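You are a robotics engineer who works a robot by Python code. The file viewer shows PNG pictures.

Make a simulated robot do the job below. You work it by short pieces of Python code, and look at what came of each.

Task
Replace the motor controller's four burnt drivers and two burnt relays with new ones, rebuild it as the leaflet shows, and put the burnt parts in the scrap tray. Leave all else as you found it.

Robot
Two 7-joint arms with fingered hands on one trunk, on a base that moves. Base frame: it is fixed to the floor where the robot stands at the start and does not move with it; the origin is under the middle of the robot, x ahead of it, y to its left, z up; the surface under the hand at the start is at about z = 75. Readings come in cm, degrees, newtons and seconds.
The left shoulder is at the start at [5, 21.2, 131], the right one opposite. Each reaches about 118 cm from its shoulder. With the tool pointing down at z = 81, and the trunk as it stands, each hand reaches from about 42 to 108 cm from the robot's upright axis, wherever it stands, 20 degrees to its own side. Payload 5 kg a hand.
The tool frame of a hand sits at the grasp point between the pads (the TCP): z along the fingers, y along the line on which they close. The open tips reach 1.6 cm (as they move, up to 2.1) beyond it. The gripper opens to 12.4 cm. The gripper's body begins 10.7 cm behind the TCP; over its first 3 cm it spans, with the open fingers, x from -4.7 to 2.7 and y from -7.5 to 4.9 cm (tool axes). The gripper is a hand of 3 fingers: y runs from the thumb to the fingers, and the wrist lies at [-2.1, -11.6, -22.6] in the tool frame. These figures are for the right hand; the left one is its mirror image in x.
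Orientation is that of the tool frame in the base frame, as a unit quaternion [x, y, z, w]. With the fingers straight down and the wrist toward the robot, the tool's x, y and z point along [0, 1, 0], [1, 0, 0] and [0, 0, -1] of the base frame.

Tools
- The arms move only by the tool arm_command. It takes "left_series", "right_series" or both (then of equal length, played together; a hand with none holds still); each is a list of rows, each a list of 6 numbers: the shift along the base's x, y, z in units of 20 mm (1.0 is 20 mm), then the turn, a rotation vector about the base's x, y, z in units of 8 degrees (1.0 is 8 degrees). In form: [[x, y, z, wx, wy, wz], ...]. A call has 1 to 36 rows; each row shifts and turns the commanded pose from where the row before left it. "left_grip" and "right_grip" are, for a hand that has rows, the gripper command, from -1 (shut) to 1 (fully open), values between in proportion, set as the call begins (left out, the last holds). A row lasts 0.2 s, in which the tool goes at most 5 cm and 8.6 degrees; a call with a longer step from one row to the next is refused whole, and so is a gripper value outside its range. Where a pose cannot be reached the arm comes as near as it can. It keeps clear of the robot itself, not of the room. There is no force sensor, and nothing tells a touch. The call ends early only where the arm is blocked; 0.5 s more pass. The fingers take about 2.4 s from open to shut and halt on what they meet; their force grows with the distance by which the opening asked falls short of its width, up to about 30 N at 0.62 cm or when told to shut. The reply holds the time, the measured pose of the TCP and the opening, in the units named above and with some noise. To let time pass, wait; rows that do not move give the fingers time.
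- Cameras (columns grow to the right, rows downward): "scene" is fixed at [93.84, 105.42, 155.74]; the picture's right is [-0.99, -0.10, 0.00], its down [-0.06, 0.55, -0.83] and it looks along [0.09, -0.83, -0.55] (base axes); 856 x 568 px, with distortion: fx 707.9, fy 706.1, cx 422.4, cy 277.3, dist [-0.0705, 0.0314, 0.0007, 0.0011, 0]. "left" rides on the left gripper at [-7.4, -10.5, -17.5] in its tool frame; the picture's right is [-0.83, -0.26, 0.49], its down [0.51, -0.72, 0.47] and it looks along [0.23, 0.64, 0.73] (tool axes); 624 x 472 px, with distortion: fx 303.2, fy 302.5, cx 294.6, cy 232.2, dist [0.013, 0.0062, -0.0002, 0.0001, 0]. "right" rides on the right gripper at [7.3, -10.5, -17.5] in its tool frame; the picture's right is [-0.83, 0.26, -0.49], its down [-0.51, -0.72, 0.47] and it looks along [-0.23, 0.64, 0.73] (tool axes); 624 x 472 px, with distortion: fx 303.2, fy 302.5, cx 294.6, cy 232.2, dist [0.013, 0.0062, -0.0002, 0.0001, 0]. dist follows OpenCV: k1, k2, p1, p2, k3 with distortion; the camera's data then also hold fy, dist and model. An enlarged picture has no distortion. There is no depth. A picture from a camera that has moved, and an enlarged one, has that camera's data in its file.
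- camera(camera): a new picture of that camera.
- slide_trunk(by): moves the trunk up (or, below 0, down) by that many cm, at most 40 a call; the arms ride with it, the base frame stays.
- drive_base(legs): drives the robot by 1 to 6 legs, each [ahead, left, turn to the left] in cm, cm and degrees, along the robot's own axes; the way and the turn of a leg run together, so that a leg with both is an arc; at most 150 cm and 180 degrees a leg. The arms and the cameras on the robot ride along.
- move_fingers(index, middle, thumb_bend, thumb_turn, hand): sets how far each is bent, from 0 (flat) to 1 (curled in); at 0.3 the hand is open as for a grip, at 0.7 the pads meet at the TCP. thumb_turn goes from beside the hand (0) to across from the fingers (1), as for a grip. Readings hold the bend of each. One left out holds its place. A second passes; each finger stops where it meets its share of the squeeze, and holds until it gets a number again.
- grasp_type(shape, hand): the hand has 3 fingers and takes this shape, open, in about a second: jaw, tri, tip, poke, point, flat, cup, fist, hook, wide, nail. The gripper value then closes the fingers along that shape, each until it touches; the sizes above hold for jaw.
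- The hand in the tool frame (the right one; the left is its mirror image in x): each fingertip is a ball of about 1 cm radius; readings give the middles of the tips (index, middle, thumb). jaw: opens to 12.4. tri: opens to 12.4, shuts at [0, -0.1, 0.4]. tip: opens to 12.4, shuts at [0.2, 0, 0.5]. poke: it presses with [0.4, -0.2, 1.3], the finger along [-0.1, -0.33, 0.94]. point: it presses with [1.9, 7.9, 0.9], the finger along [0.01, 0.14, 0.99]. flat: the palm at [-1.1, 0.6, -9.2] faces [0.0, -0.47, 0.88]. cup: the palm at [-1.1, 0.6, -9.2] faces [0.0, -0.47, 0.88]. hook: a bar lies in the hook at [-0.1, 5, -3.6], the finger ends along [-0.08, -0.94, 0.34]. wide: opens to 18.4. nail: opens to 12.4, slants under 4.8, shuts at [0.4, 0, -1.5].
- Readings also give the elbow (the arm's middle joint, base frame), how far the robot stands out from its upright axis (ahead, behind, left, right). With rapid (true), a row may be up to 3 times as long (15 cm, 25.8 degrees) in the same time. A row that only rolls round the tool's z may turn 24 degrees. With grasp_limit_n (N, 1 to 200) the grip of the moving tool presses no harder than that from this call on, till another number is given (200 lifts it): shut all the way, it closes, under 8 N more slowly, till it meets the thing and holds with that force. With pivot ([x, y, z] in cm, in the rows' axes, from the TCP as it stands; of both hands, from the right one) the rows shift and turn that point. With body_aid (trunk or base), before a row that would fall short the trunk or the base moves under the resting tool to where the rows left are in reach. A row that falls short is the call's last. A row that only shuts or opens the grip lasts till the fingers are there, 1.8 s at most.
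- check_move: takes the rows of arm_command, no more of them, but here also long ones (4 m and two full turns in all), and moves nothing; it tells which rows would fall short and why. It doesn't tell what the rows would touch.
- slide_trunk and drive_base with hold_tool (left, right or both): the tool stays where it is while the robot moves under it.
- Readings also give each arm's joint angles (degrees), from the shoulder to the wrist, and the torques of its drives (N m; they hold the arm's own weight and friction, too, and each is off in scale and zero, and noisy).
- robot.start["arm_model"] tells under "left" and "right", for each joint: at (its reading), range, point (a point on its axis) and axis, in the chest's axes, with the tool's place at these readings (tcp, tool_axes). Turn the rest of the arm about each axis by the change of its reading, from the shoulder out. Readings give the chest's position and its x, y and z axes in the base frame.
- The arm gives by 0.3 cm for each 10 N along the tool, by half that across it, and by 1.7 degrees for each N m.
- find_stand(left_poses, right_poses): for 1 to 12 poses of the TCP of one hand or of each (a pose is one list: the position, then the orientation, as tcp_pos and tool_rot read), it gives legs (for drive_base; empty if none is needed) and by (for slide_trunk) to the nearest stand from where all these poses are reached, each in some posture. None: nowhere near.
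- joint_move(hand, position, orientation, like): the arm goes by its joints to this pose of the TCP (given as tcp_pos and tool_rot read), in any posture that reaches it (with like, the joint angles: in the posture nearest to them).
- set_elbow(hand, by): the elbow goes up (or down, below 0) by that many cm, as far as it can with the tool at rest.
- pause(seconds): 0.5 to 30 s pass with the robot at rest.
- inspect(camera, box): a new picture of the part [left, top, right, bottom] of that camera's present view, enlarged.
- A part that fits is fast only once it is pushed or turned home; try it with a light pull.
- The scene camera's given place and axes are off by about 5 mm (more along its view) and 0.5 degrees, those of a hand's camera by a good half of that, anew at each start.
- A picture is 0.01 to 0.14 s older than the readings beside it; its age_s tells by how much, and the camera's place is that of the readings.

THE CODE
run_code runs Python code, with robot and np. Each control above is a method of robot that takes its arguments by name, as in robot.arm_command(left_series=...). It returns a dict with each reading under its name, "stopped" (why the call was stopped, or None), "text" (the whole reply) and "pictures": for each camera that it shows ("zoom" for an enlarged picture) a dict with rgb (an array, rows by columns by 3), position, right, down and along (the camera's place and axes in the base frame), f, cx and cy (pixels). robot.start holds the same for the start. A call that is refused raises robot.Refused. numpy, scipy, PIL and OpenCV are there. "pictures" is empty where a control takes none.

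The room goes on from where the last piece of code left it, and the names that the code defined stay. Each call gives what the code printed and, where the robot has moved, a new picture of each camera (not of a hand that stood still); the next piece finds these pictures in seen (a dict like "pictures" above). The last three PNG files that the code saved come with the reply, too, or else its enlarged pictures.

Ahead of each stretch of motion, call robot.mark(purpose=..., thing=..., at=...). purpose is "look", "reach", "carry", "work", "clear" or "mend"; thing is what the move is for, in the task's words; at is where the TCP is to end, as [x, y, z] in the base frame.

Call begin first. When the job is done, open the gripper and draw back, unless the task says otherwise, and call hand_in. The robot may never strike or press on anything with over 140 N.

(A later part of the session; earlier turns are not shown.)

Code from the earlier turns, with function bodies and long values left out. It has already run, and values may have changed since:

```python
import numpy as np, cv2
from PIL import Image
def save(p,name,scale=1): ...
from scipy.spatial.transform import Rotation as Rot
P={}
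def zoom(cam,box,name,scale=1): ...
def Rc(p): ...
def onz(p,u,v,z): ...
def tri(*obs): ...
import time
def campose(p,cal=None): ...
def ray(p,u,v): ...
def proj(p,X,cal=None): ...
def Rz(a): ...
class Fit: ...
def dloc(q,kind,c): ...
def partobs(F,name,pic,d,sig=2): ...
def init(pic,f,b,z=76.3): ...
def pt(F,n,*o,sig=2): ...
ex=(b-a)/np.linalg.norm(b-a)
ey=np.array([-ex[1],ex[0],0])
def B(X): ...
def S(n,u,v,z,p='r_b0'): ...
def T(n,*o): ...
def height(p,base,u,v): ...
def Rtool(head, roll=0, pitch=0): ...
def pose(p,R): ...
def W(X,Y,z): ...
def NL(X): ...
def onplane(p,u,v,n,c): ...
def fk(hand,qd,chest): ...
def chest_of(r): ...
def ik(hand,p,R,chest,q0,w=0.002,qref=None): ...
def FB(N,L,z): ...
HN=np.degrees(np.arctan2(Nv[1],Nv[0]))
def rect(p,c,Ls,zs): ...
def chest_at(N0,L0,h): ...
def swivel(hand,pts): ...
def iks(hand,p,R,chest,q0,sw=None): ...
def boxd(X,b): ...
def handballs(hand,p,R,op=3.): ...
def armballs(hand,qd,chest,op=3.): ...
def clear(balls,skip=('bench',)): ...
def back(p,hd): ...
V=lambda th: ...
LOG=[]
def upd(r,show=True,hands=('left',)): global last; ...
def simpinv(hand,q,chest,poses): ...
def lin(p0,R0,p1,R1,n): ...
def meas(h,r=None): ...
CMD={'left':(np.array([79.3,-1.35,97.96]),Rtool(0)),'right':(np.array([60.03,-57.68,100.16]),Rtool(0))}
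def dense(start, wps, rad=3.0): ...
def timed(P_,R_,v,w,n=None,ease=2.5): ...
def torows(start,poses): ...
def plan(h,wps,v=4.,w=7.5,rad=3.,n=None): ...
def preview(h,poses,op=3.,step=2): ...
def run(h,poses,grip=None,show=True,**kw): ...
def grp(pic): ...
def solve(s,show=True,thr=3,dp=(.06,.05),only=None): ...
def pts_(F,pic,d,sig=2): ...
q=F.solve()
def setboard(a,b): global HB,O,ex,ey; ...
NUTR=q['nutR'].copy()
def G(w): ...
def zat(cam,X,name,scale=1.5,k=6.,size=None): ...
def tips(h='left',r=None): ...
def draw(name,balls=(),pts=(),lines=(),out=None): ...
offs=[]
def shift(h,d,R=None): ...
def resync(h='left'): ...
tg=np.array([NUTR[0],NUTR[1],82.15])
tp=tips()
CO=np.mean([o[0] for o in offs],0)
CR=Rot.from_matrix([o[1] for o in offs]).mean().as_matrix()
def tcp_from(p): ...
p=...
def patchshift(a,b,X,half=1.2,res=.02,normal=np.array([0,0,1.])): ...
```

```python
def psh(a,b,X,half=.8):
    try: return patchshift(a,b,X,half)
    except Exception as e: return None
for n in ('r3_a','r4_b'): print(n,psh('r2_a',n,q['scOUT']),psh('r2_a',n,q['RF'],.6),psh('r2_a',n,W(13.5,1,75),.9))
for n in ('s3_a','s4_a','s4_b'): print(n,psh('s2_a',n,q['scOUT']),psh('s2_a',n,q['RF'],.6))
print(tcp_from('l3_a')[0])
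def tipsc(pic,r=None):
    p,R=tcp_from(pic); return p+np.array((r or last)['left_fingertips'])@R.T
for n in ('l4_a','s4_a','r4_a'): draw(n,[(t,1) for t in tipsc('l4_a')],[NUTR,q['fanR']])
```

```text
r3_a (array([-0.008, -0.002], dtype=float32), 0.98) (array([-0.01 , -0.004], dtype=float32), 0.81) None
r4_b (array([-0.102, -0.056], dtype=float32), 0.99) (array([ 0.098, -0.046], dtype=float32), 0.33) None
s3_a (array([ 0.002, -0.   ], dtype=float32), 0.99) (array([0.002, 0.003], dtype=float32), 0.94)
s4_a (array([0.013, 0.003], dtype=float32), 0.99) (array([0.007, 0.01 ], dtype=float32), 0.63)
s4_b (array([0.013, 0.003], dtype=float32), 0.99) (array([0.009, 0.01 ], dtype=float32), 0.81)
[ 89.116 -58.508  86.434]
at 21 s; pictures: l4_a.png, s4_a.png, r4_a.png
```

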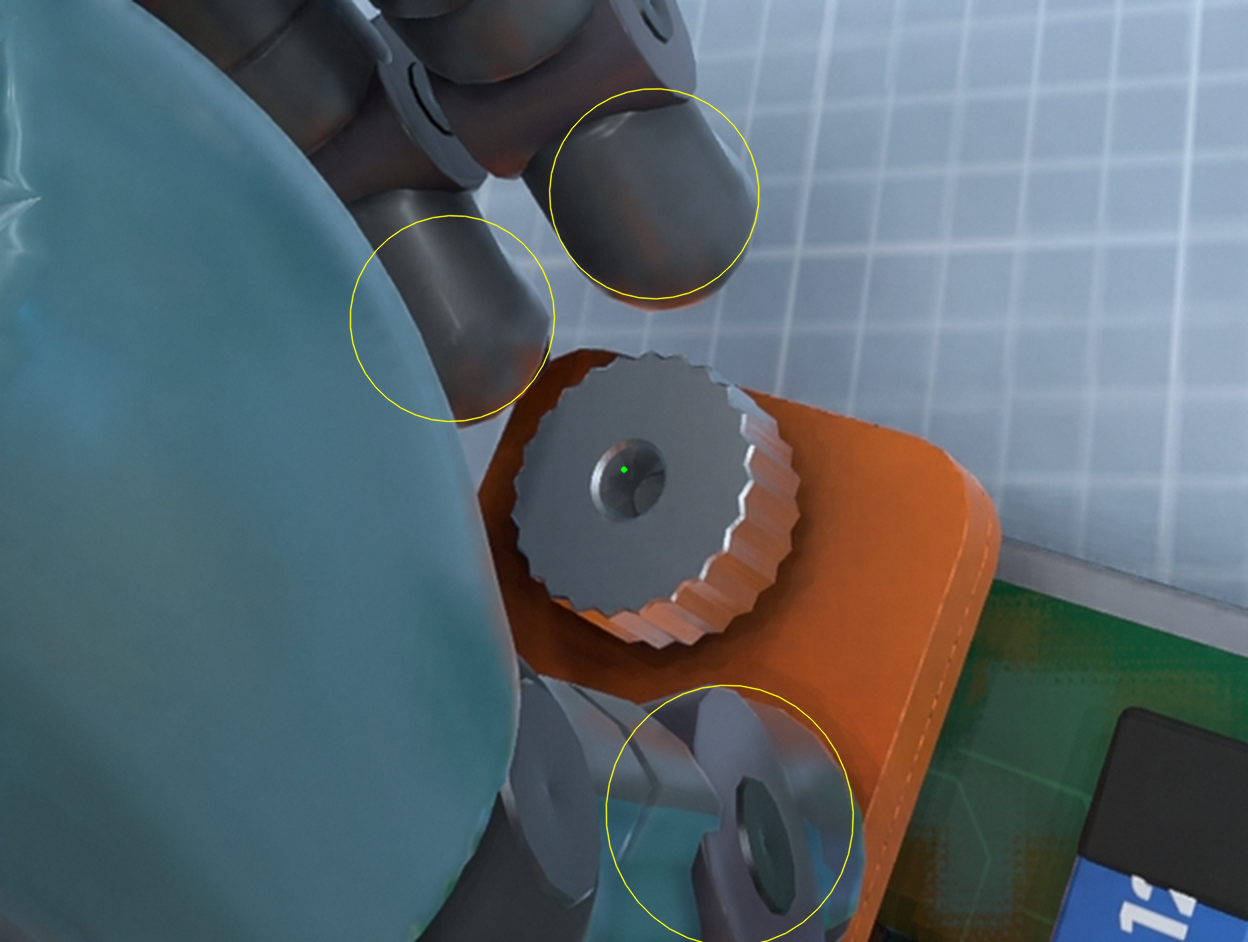

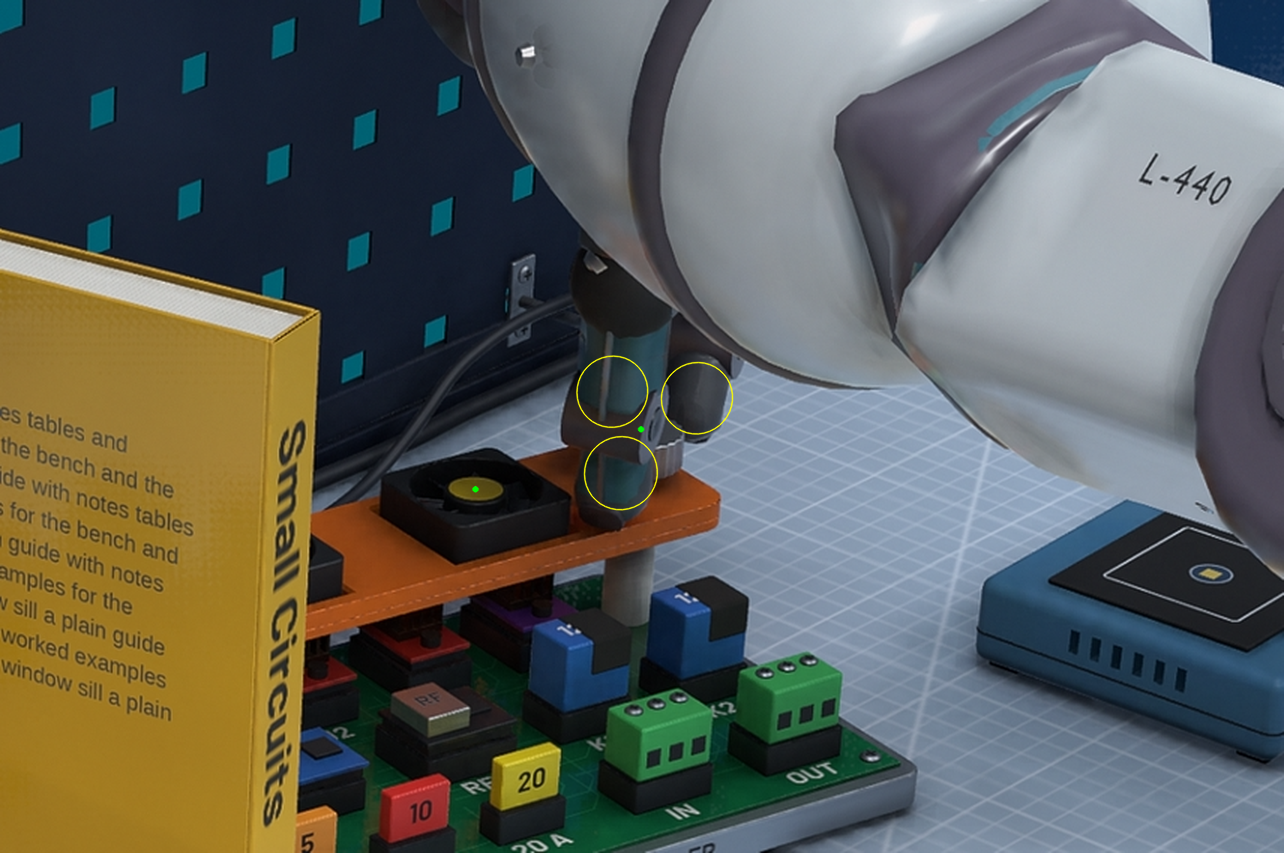

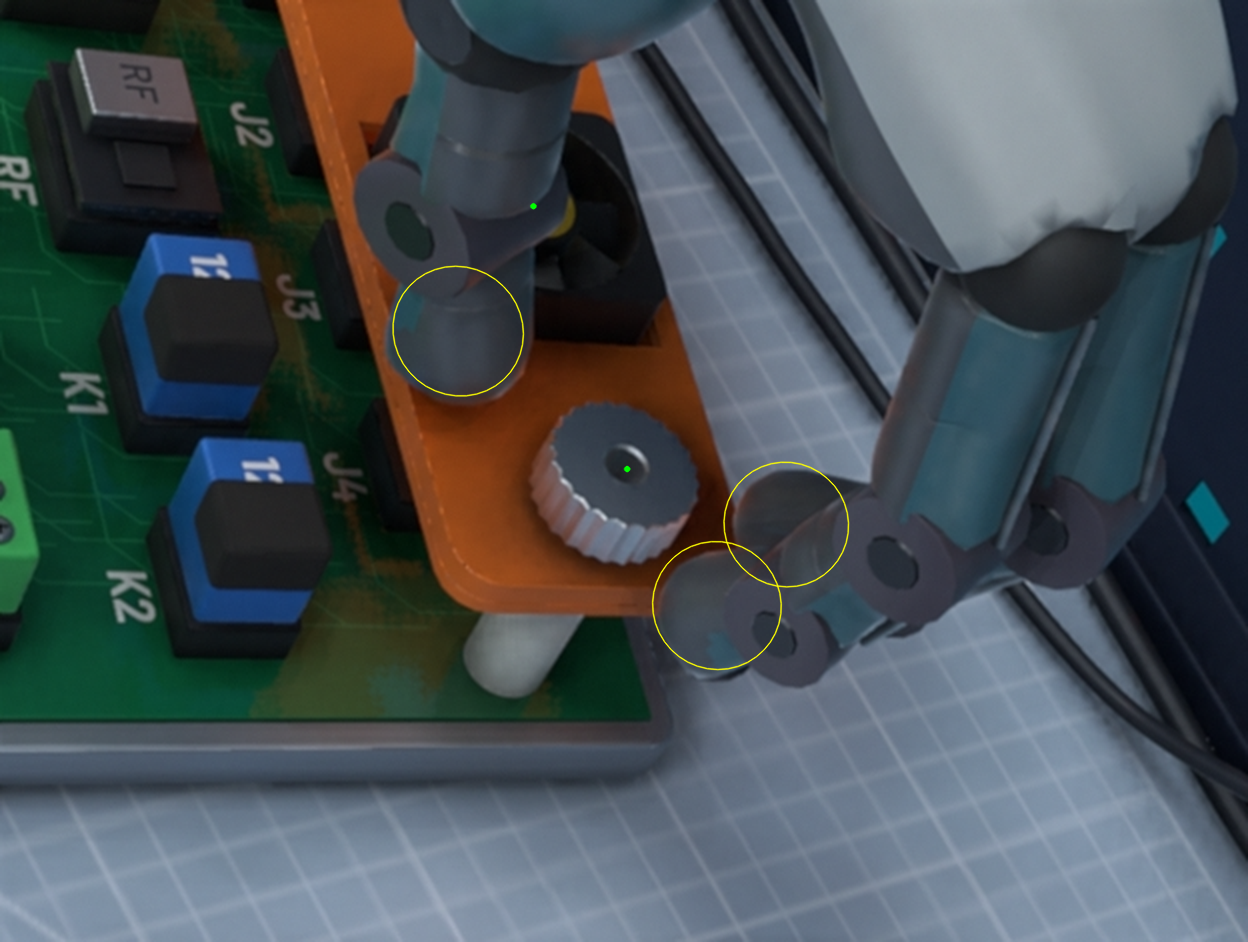

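```python
def intool(pic,u,v,zt):
    p,R=tcp_from(pic); o,d=ray(pic,u,v); o=R.T@(o-p); d=R.T@d; return o+d*(zt-o[2])/d[2]
print('nut in tool',intool('l4_a',628,480,.49))
r=run('left',plan('left',[shift('left',[0,0,.33])],v=1.5),grip=G(2.7))
zat('left',NUTR,'l5_a',2,4); zat('scene',NUTR,'s5_a',1.5); zat('right',NUTR,'r5_a',2,6)
print(tcp_from('l5_a')[0],CMD['left'][0],P['r5_a']['position'])
for n in ('l5_a','s5_a','r5_a'): draw(n,[(t,1) for t in tipsc('l5_a')],[NUTR,q['fanR']])
```

```text
nut in tool [-0.013  0.226  0.49 ]
t 25.2 stopped None | chest [22.81, -0.99, 131.52] [20.2, 0.93, -41.4]
  left [88.99, -58.36, 82.53] [0.996, -0.087, -0.001, -0.001] w 2.78 tri bend [0.62, 0.62, 0.62, 1.0] 
   tips [[-1.2, 2.34, 0.49], [1.27, 2.21, 0.38], [-0.04, -2.08, 0.34]] 
   q [74.6, 10.7, -42.7, 51.6, 61.7, -63.4, -39.3] elbow [72.54, -8.08, 105.41] 
   tq [52.24, 1.16, 11.97, 13.15, 0.65, -0.04, -0.03]
  err [0.   0.04 0.05] [0.12 0.1  0.23] 
[ 88.954 -58.183  82.545] [ 88.99  -58.403  82.48 ] [ 48.63 -56.88 124.73]
at 25 s; pictures: scene, left, l5_a.png, s5_a.png, r5_a.png
```

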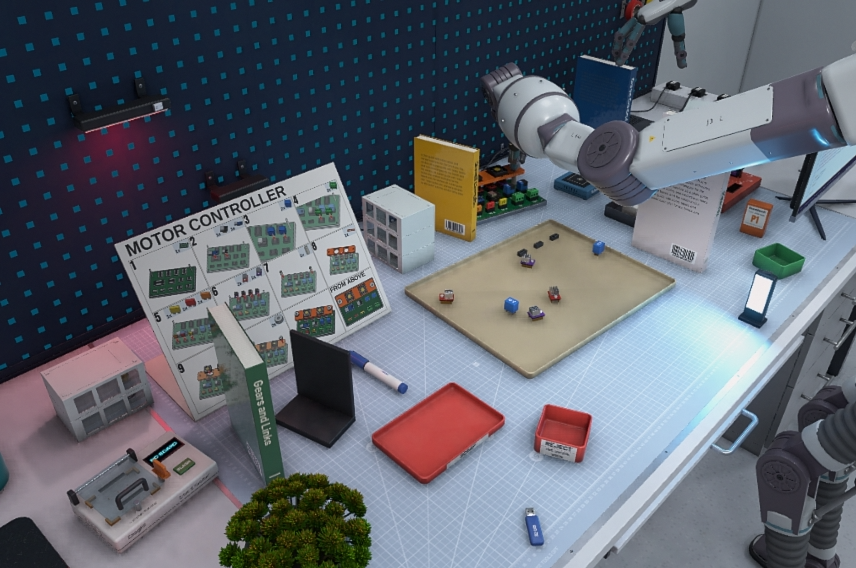

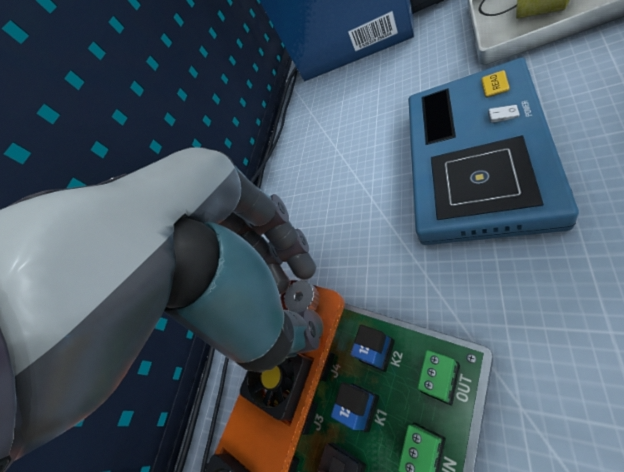

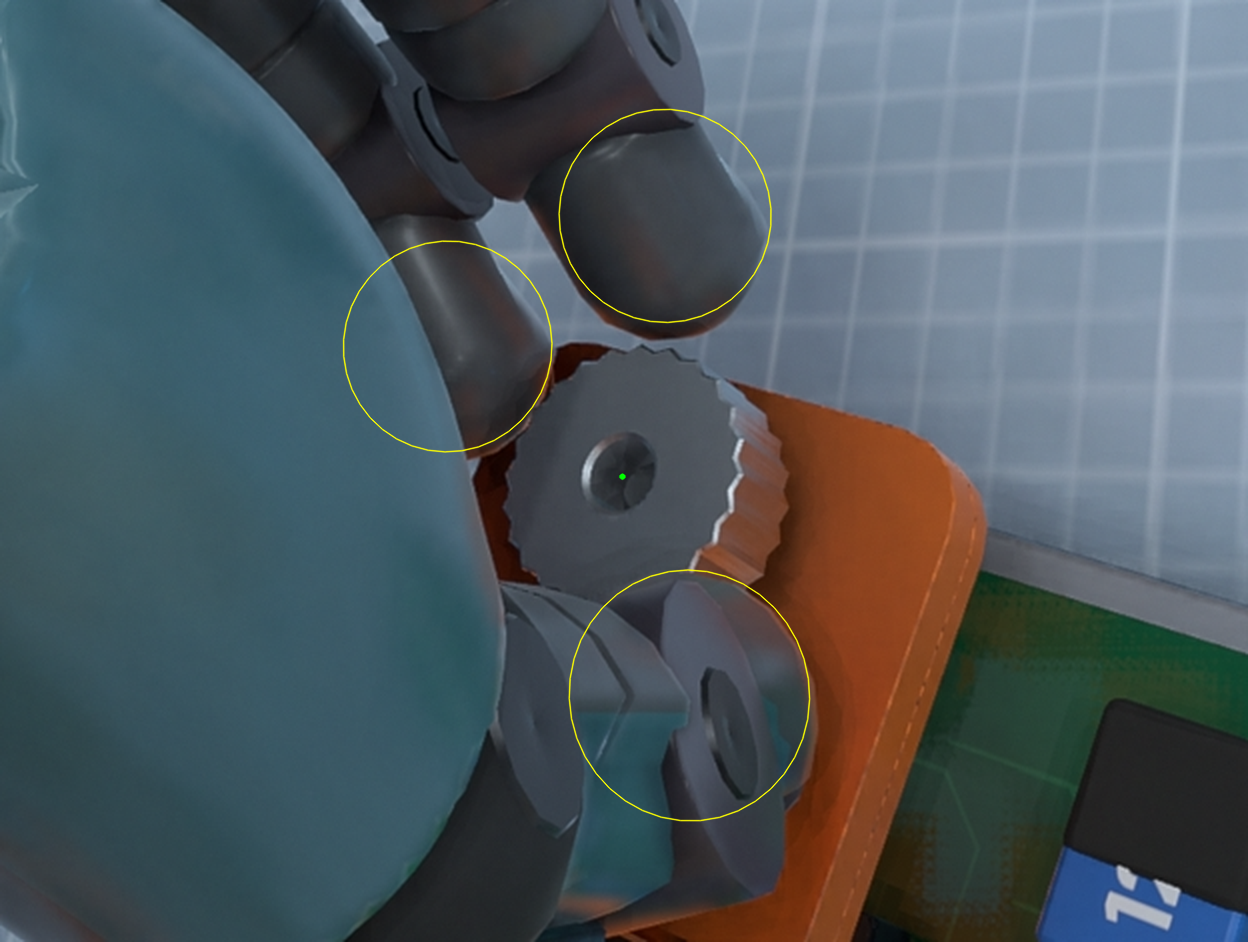

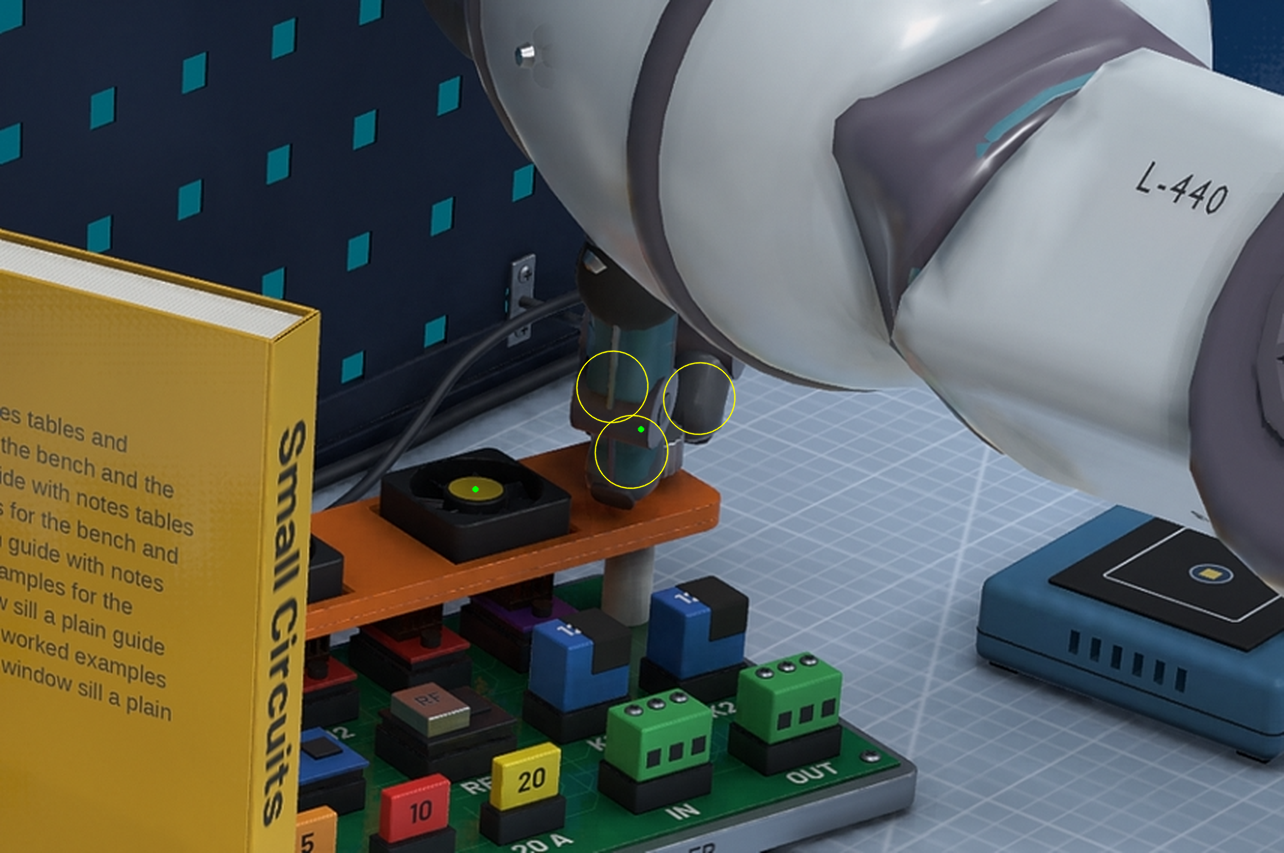

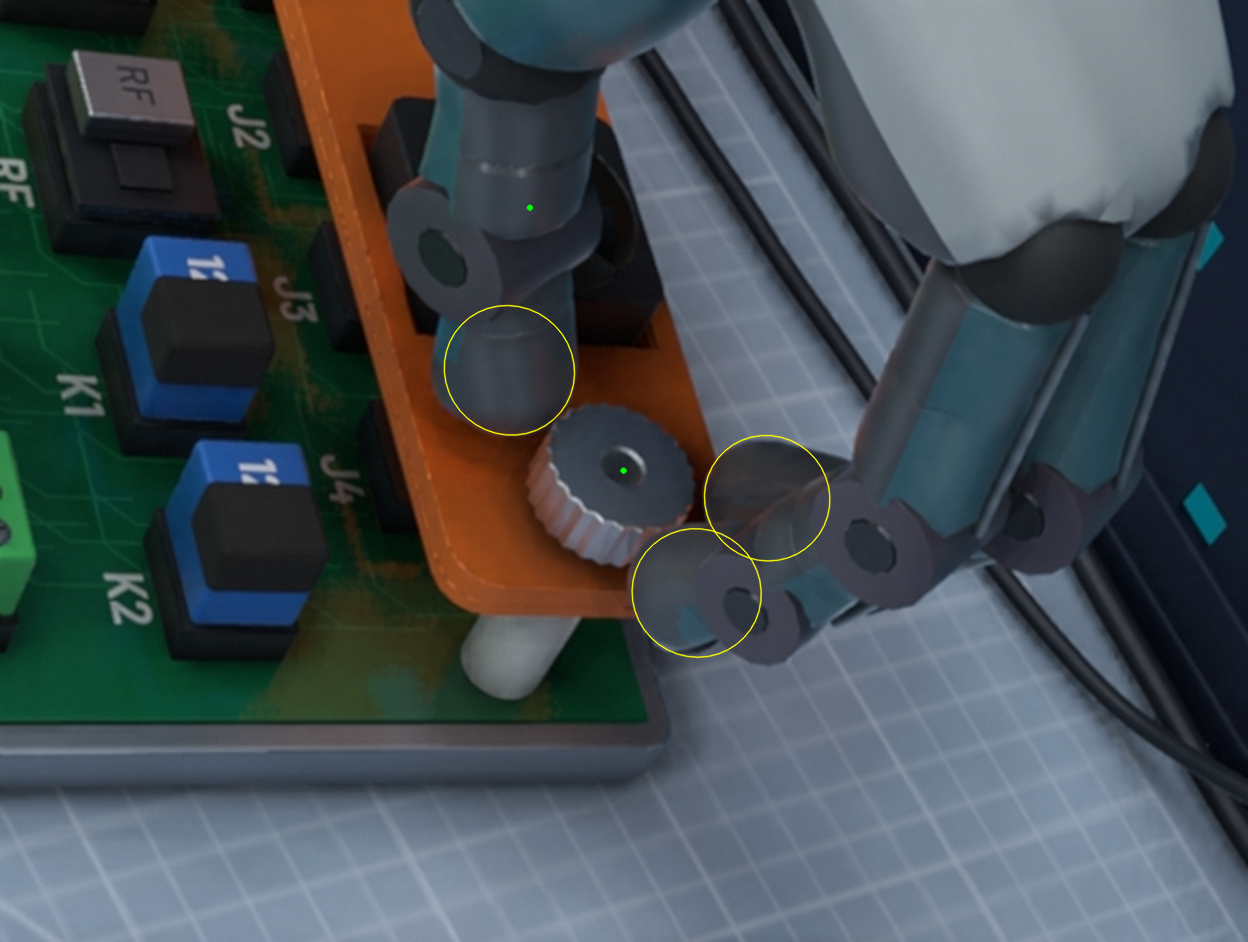

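```python
n=intool('l5_a',619,472,82.545-81.88); print('nut in tool',n)
R=CMD['left'][1]; d=R@np.array([n[0],n[1]-.04,0])*.7+[0,0,-.1]
robot.mark(purpose='work',thing='right thumb nut',at=[float(NUTR[0]),float(NUTR[1]),82.4])
r=run('left',plan('left',[shift('left',d)],v=1.5)+[shift('left',d)]*2,grip=-1,grasp_limit_n=14)
zat('left',NUTR,'l6_a',2,4); print(tcp_from('l6_a')[0])
pl=plan('left',[shift('left',[0,0,.05],Rtool(HN+60))],w=12); preview('left',pl)
draw('l6_a',[(t,1) for t in tipsc('l6_a')],[NUTR,q['fanR']])
```

```text
nut in tool [0.088 0.261 0.665]
t 26.8 stopped None | chest [22.8, -0.94, 131.53] [20.2, 0.93, -41.3]
  left [88.95, -58.26, 82.63] [0.996, -0.087, -0.001, -0.001] w 1.9 tri bend [0.65, 0.67, 0.65, 1.0] 
   tips [[-1.21, 1.91, 0.34], [1.18, 1.63, 0.4], [0.03, -1.74, 0.29]] 
   q [74.8, 10.5, -42.7, 51.0, 61.8, -63.3, -39.7] elbow [72.49, -8.16, 105.39] 
   tq [54.3, -0.93, 11.72, 14.17, 0.78, 0.8, 0.07]
  err [-0.07  0.31  0.25] [0.12 0.1  0.23] 
[ 89.013 -58.189  82.637]
rows 12 min clearance (np.float64(-0.3), 'wbook') at row 9 final q [ 74.  -7. -38.  45. -10. -94.  90.] elbow [ 60.     26.303 105.377] min j4 45 max|j6| 94
at 27 s; pictures: scene, left, l6_a.png
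```

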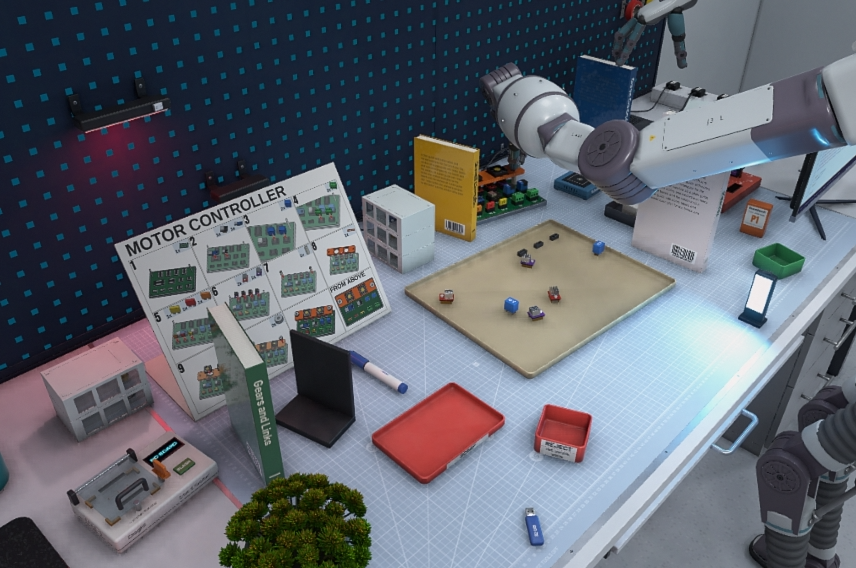

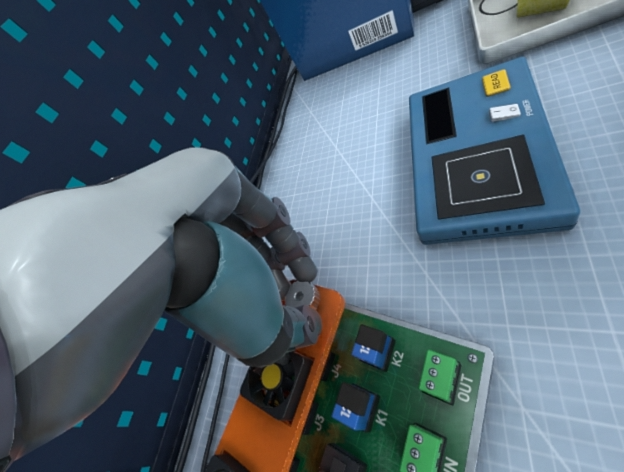

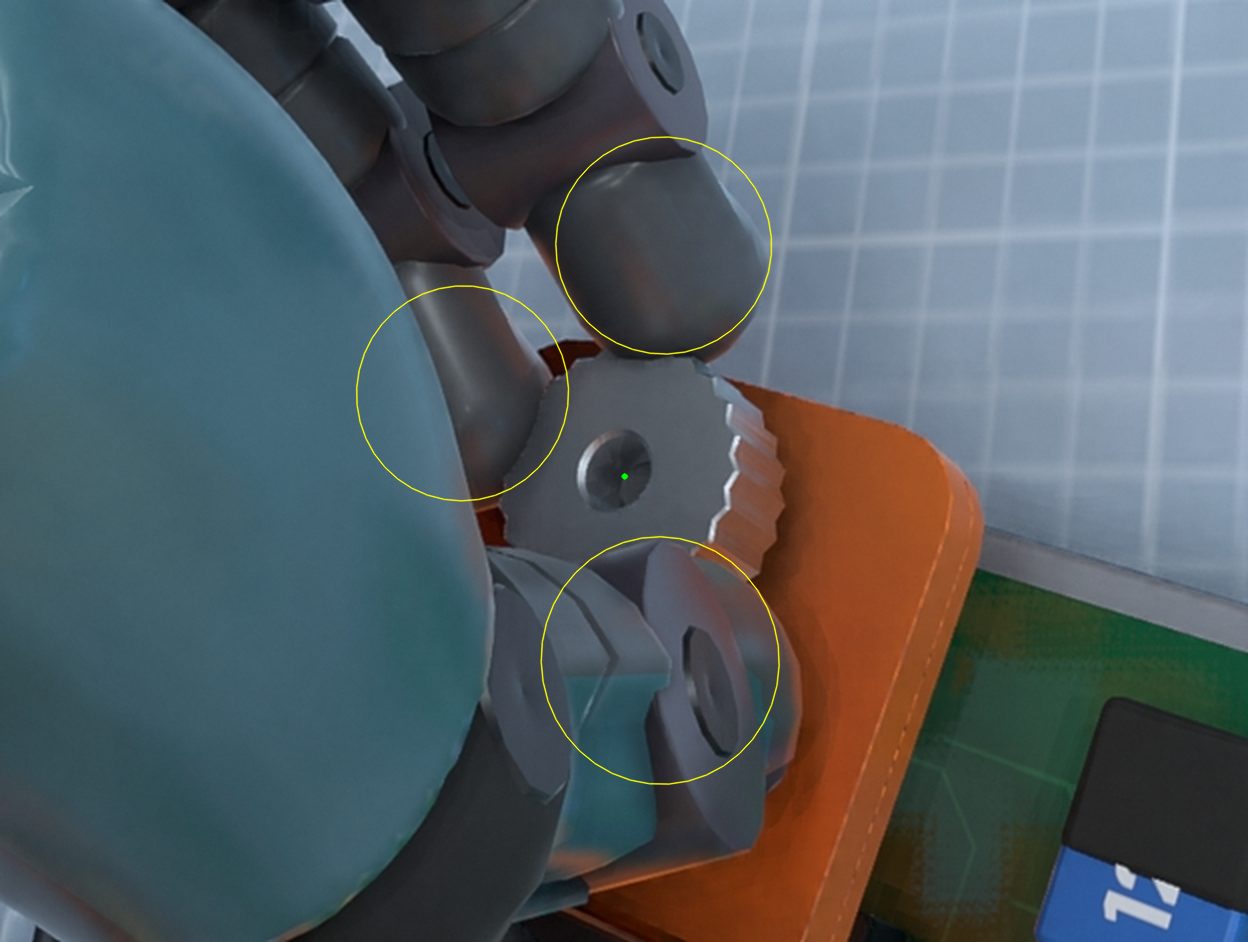

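```python
def wrench(r,ref,h='left'):
    pp,RR,pts,axs=fk(h,np.array(r[h+'_joint angles']),chest_of(r)); J=np.cross(axs,(pp-pts)/100)
    dt=np.array(r[h+'_joint torques'])-np.array(ref[h+'_joint torques']); wgt=1/np.array([1,1,.7,.7,.25,.25,.15])
    f=np.linalg.lstsq(J*wgt[:,None],dt*wgt,rcond=None)[0]; return f,dt-J@f   # force the hand exerts
for i in (-3,-2,-1): print(wrench(LOG[i],LOG[-4]))
for hd in (20,30,40): preview('left',plan('left',[shift('left',[0,0,.05],Rtool(HN+hd))],w=12))
zat('scene',NUTR,'s6_a',1.5); zat('right',NUTR,'r6_a',2,6); print(psh('s2_a','s6_a',q['scOUT']),P['r6_a']['position'])
for n in ('s6_a','r6_a'): draw(n,[(t,1) for t in tipsc('l6_a')],[NUTR,q['fanR']])
```

```text
(array([-0.575, -0.066, -2.944]), array([ 0.194,  0.038, -0.191, -0.07 ,  0.041, -0.005, -0.049]))
(array([-0.598, -0.5  , -0.45 ]), array([-0.008, -0.171,  0.209, -0.169,  0.056, -0.024, -0.096]))
(array([-0.086, -4.289, -0.314]), array([ 0.541, -0.27 , -0.428, -0.08 , -0.068, -0.042, -0.01 ]))
rows 9 min clearance (np.float64(2.1), 'wbook') at row 8 final q [ 68.   4. -43.  64.   3. -79.  57.] elbow [ 57.726  35.626 100.817] min j4 53 max|j6| 79
rows 10 min clearance (np.float64(1.1), 'wbook') at row 9 final q [ 69.   2. -42.  61.  -2. -83.  66.] elbow [ 58.084  33.485 101.311] min j4 53 max|j6| 83
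rows 10 min clearance (np.float64(0.1), 'wbook') at row 9 final q [ 70.  -1. -41.  57.  -5. -88.  74.] elbow [ 58.607  31.239 102.208] min j4 53 max|j6| 88
(array([0.013, 0.004], dtype=float32), 0.99) [ 48.64 -56.83 124.73]
at 27 s; pictures: s6_a.png, r6_a.png
```

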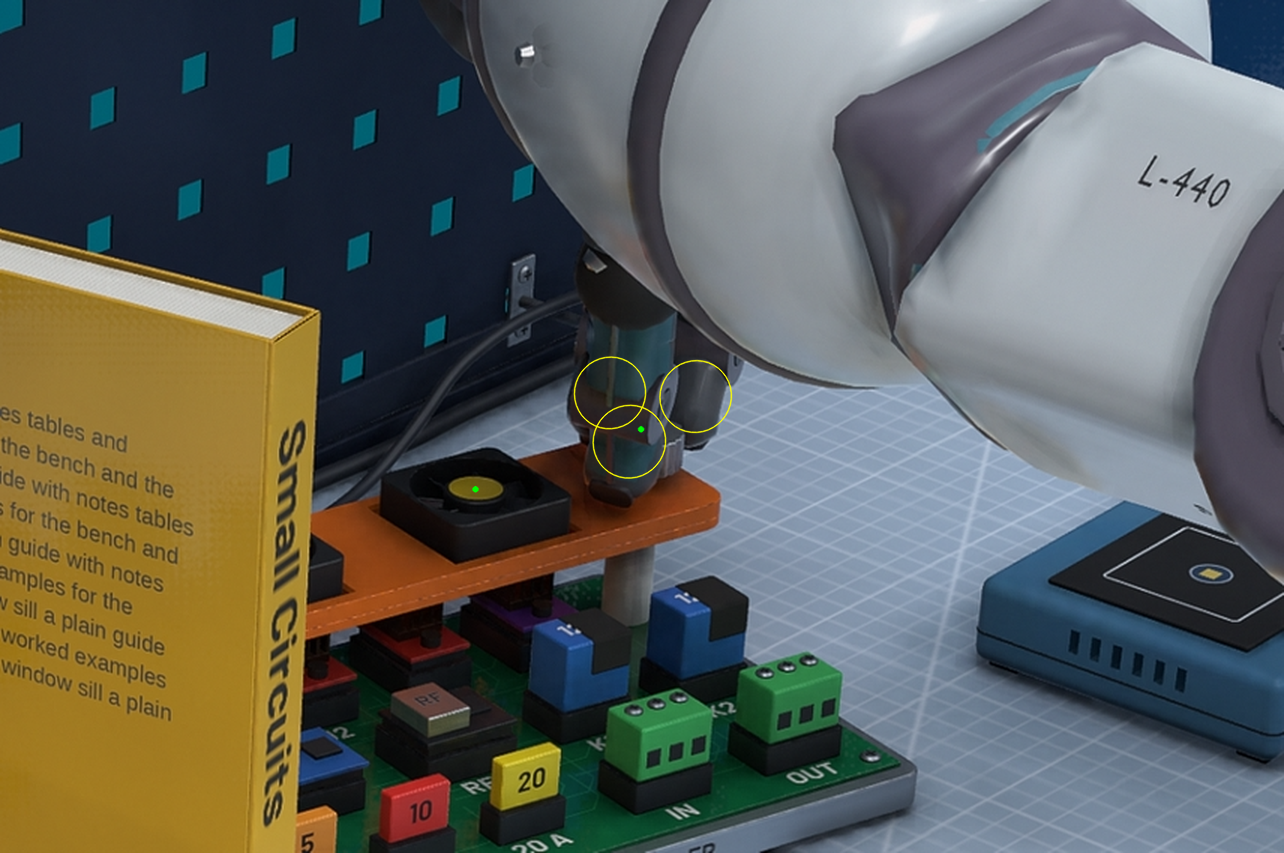

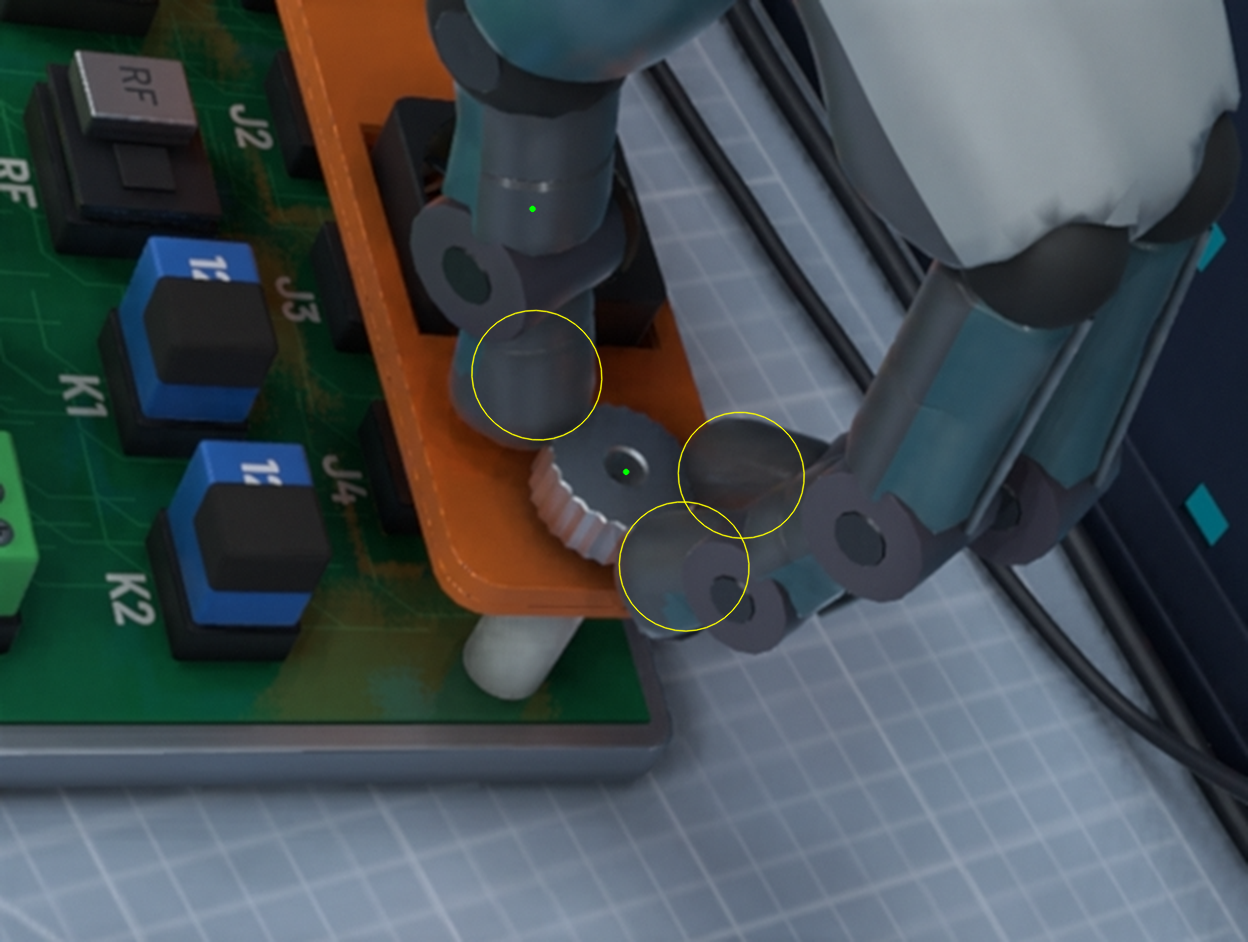

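```python
def spin(h,nt,hd0,hd1,dz=0,w=12,p0=None):
    p0=CMD[h][0] if p0 is None else p0; c=p0+Rtool(hd0)@nt
    n=int(np.ceil(abs(hd1-hd0)/w+1.5)); k=np.arange(n)+.5; vel=np.minimum(1,np.minimum(k+.5,n-k+.5)/2.5); t=np.cumsum(vel)/vel.sum()
    return [(c-Rtool(hd0+(hd1-hd0)*x)@nt+[0,0,dz*x],Rtool(hd0+(hd1-hd0)*x)) for x in t]
nt=intool('l6_a',614,470,.65)*[1,1,0]; print(nt)
pl=spin('left',nt*.7,HN-60,HN+20,.06,p0=CMD['left'][0]+[0,.18,0])
r=run('left',pl)
zat('left',NUTR,'l7_a',2,4); zat('scene',NUTR,'s7_a',1.5); zat('right',NUTR,'r7_a',2,6)
print(tcp_from('l7_a')[0],CMD['left'][0],P['r7_a']['position'],psh('s2_a','s7_a',q['scOUT']))
for n in ('l7_a','s7_a','r7_a'): draw(n,[(t,1) for t in tipsc('l7_a')],[NUTR,q['fanR']])
```

```text
[0.05  0.257 0.   ]
t 29.2 stopped None | chest [22.82, -0.91, 131.44] [20.2, 0.93, -41.4]
  left [88.71, -58.15, 82.55] [0.819, 0.573, -0.003, 0.001] w 1.77 tri bend [0.64, 0.69, 0.65, 1.0] 
   tips [[-1.28, 1.96, 0.44], [1.27, 1.27, 0.27], [-0.24, -1.83, 0.28]] 
   q [67.8, 4.8, -42.8, 64.9, 2.6, -79.3, 57.6] elbow [67.31, -9.66, 100.44] 
   tq [52.23, -5.15, 11.38, 15.35, -1.24, 1.76, 0.35]
  err [-0.13  0.39  0.11] [-0.29  0.22  0.17] 
[ 88.868 -58.191  82.512] [ 88.845 -58.541  82.44 ] [ 48.61 -56.81 124.74] (array([0.014, 0.006], dtype=float32), 0.92)
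at 29 s; pictures: scene, left, l7_a.png, s7_a.png, r7_a.png
```

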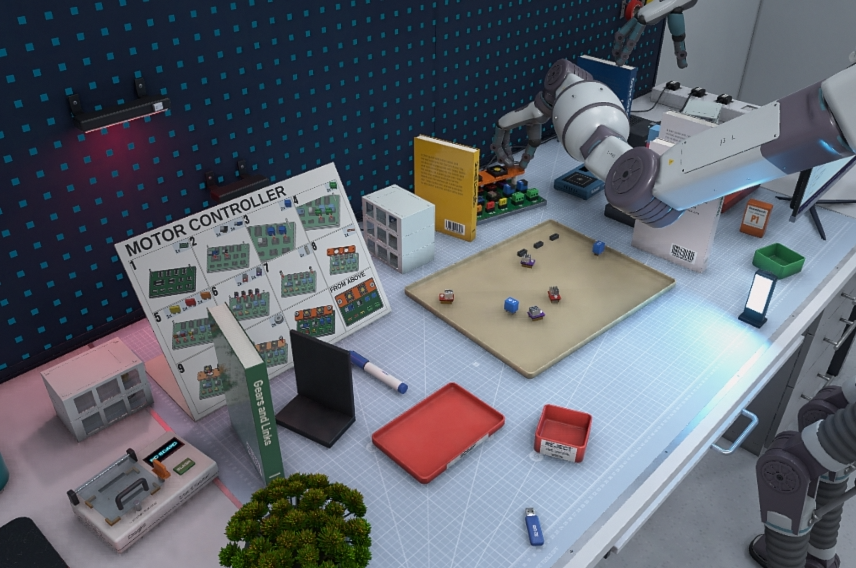

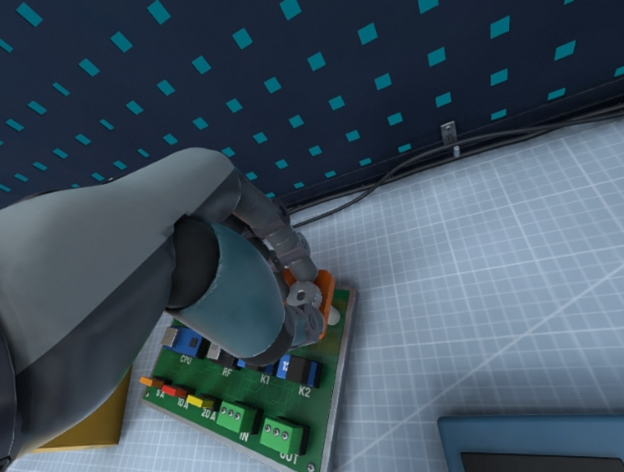

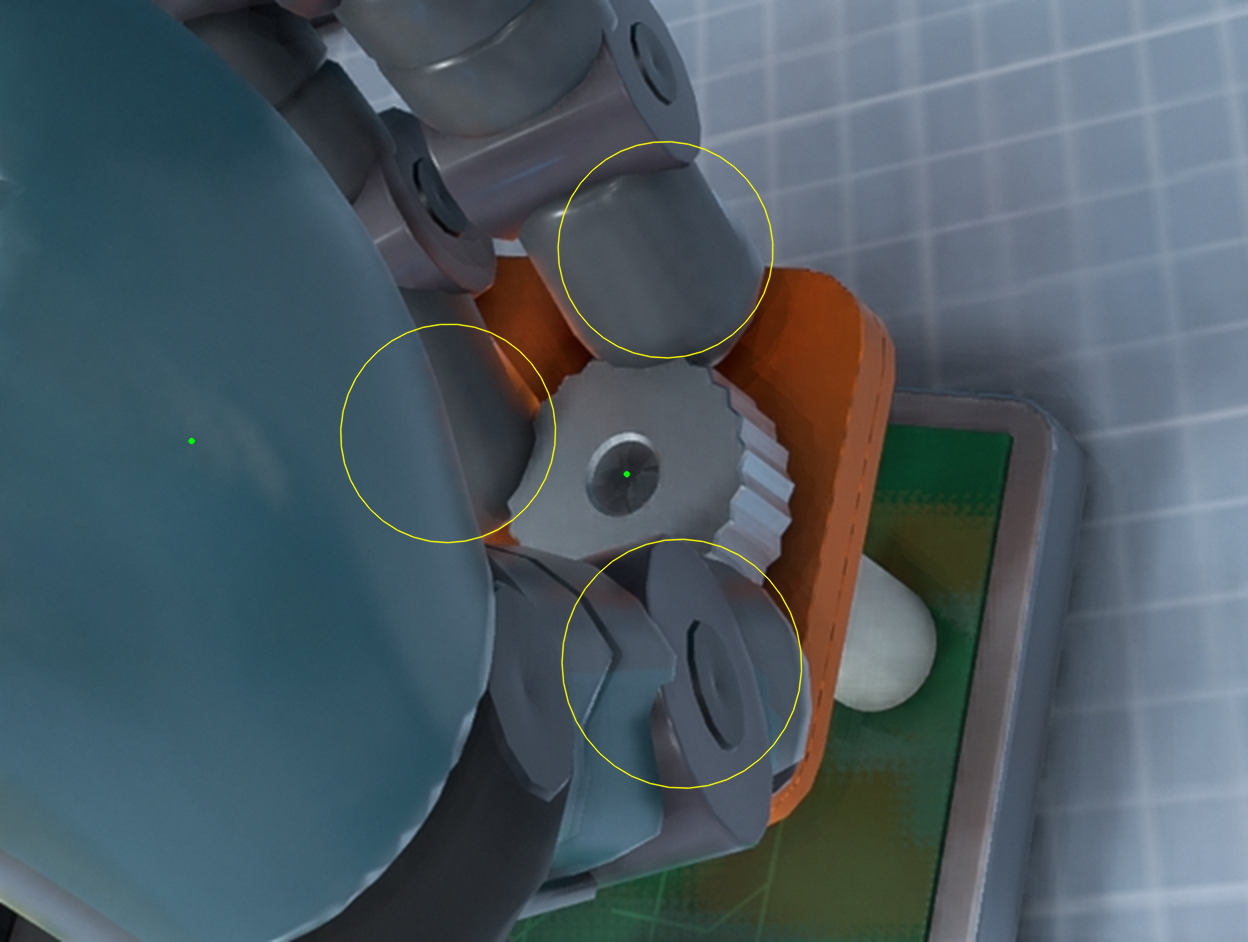

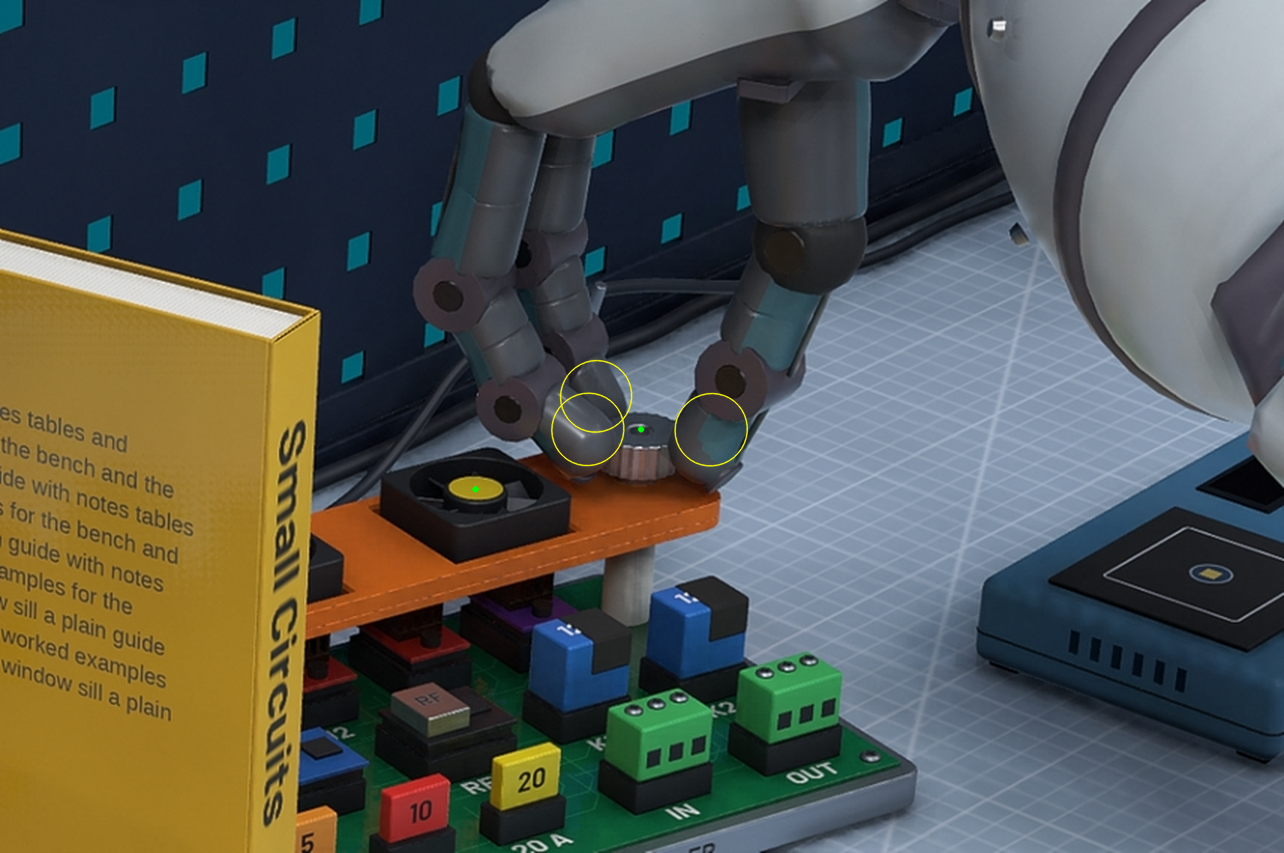

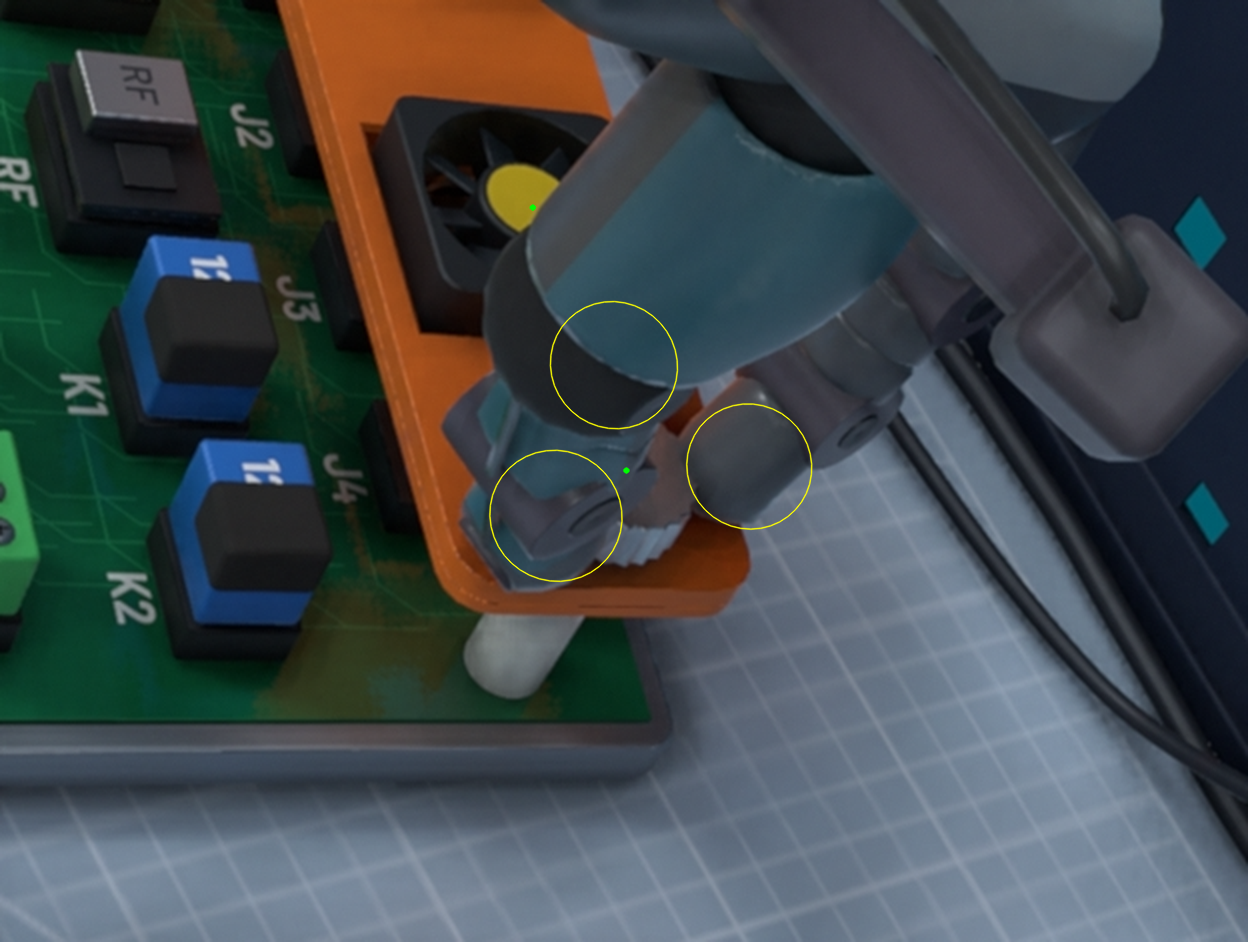

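```python
ref=last
r=run('left',plan('left',[shift('left',[0,.15,.8])],v=.3))
print(wrench(r,ref))
zat('left',NUTR,'l8_a',2,4); zat('scene',NUTR,'s8_a',1.5)
print(tcp_from('l8_a')[0],CMD['left'][0],psh('s2_a','s8_a',q['scOUT']))
for n in ('l8_a','s8_a'): draw(n,[(t,1) for t in tipsc('l8_a')],[NUTR,q['fanR']])
```

```text
t 30.7 stopped None | chest [22.78, -0.89, 131.53] [20.21, 0.92, -41.4]
  left [88.74, -58.13, 83.39] [0.819, 0.573, -0.002, 0.001] w 1.51 tri bend [0.7, 0.69, 0.66, 1.0] 
   tips [[-1.09, 1.31, 0.25], [1.27, 1.27, 0.27], [-0.16, -0.84, 0.09]] 
   q [68.0, 4.9, -42.6, 65.7, 2.7, -80.2, 57.3] elbow [66.96, -9.79, 100.39] 
   tq [50.31, -3.77, 10.94, 14.25, -0.96, 0.22, 0.0]
  err [-0.1   0.26  0.15] [-0.23  0.12  0.17] 
(array([-3.016,  6.306,  0.624]), array([ 0.602, -0.167, -0.044, -0.424,  0.067, -0.006, -0.061]))
[ 88.792 -58.382  83.358] [ 88.845 -58.391  83.24 ] (array([0.013, 0.007], dtype=float32), 0.92)
at 31 s; pictures: scene, left, l8_a.png, s8_a.png
```

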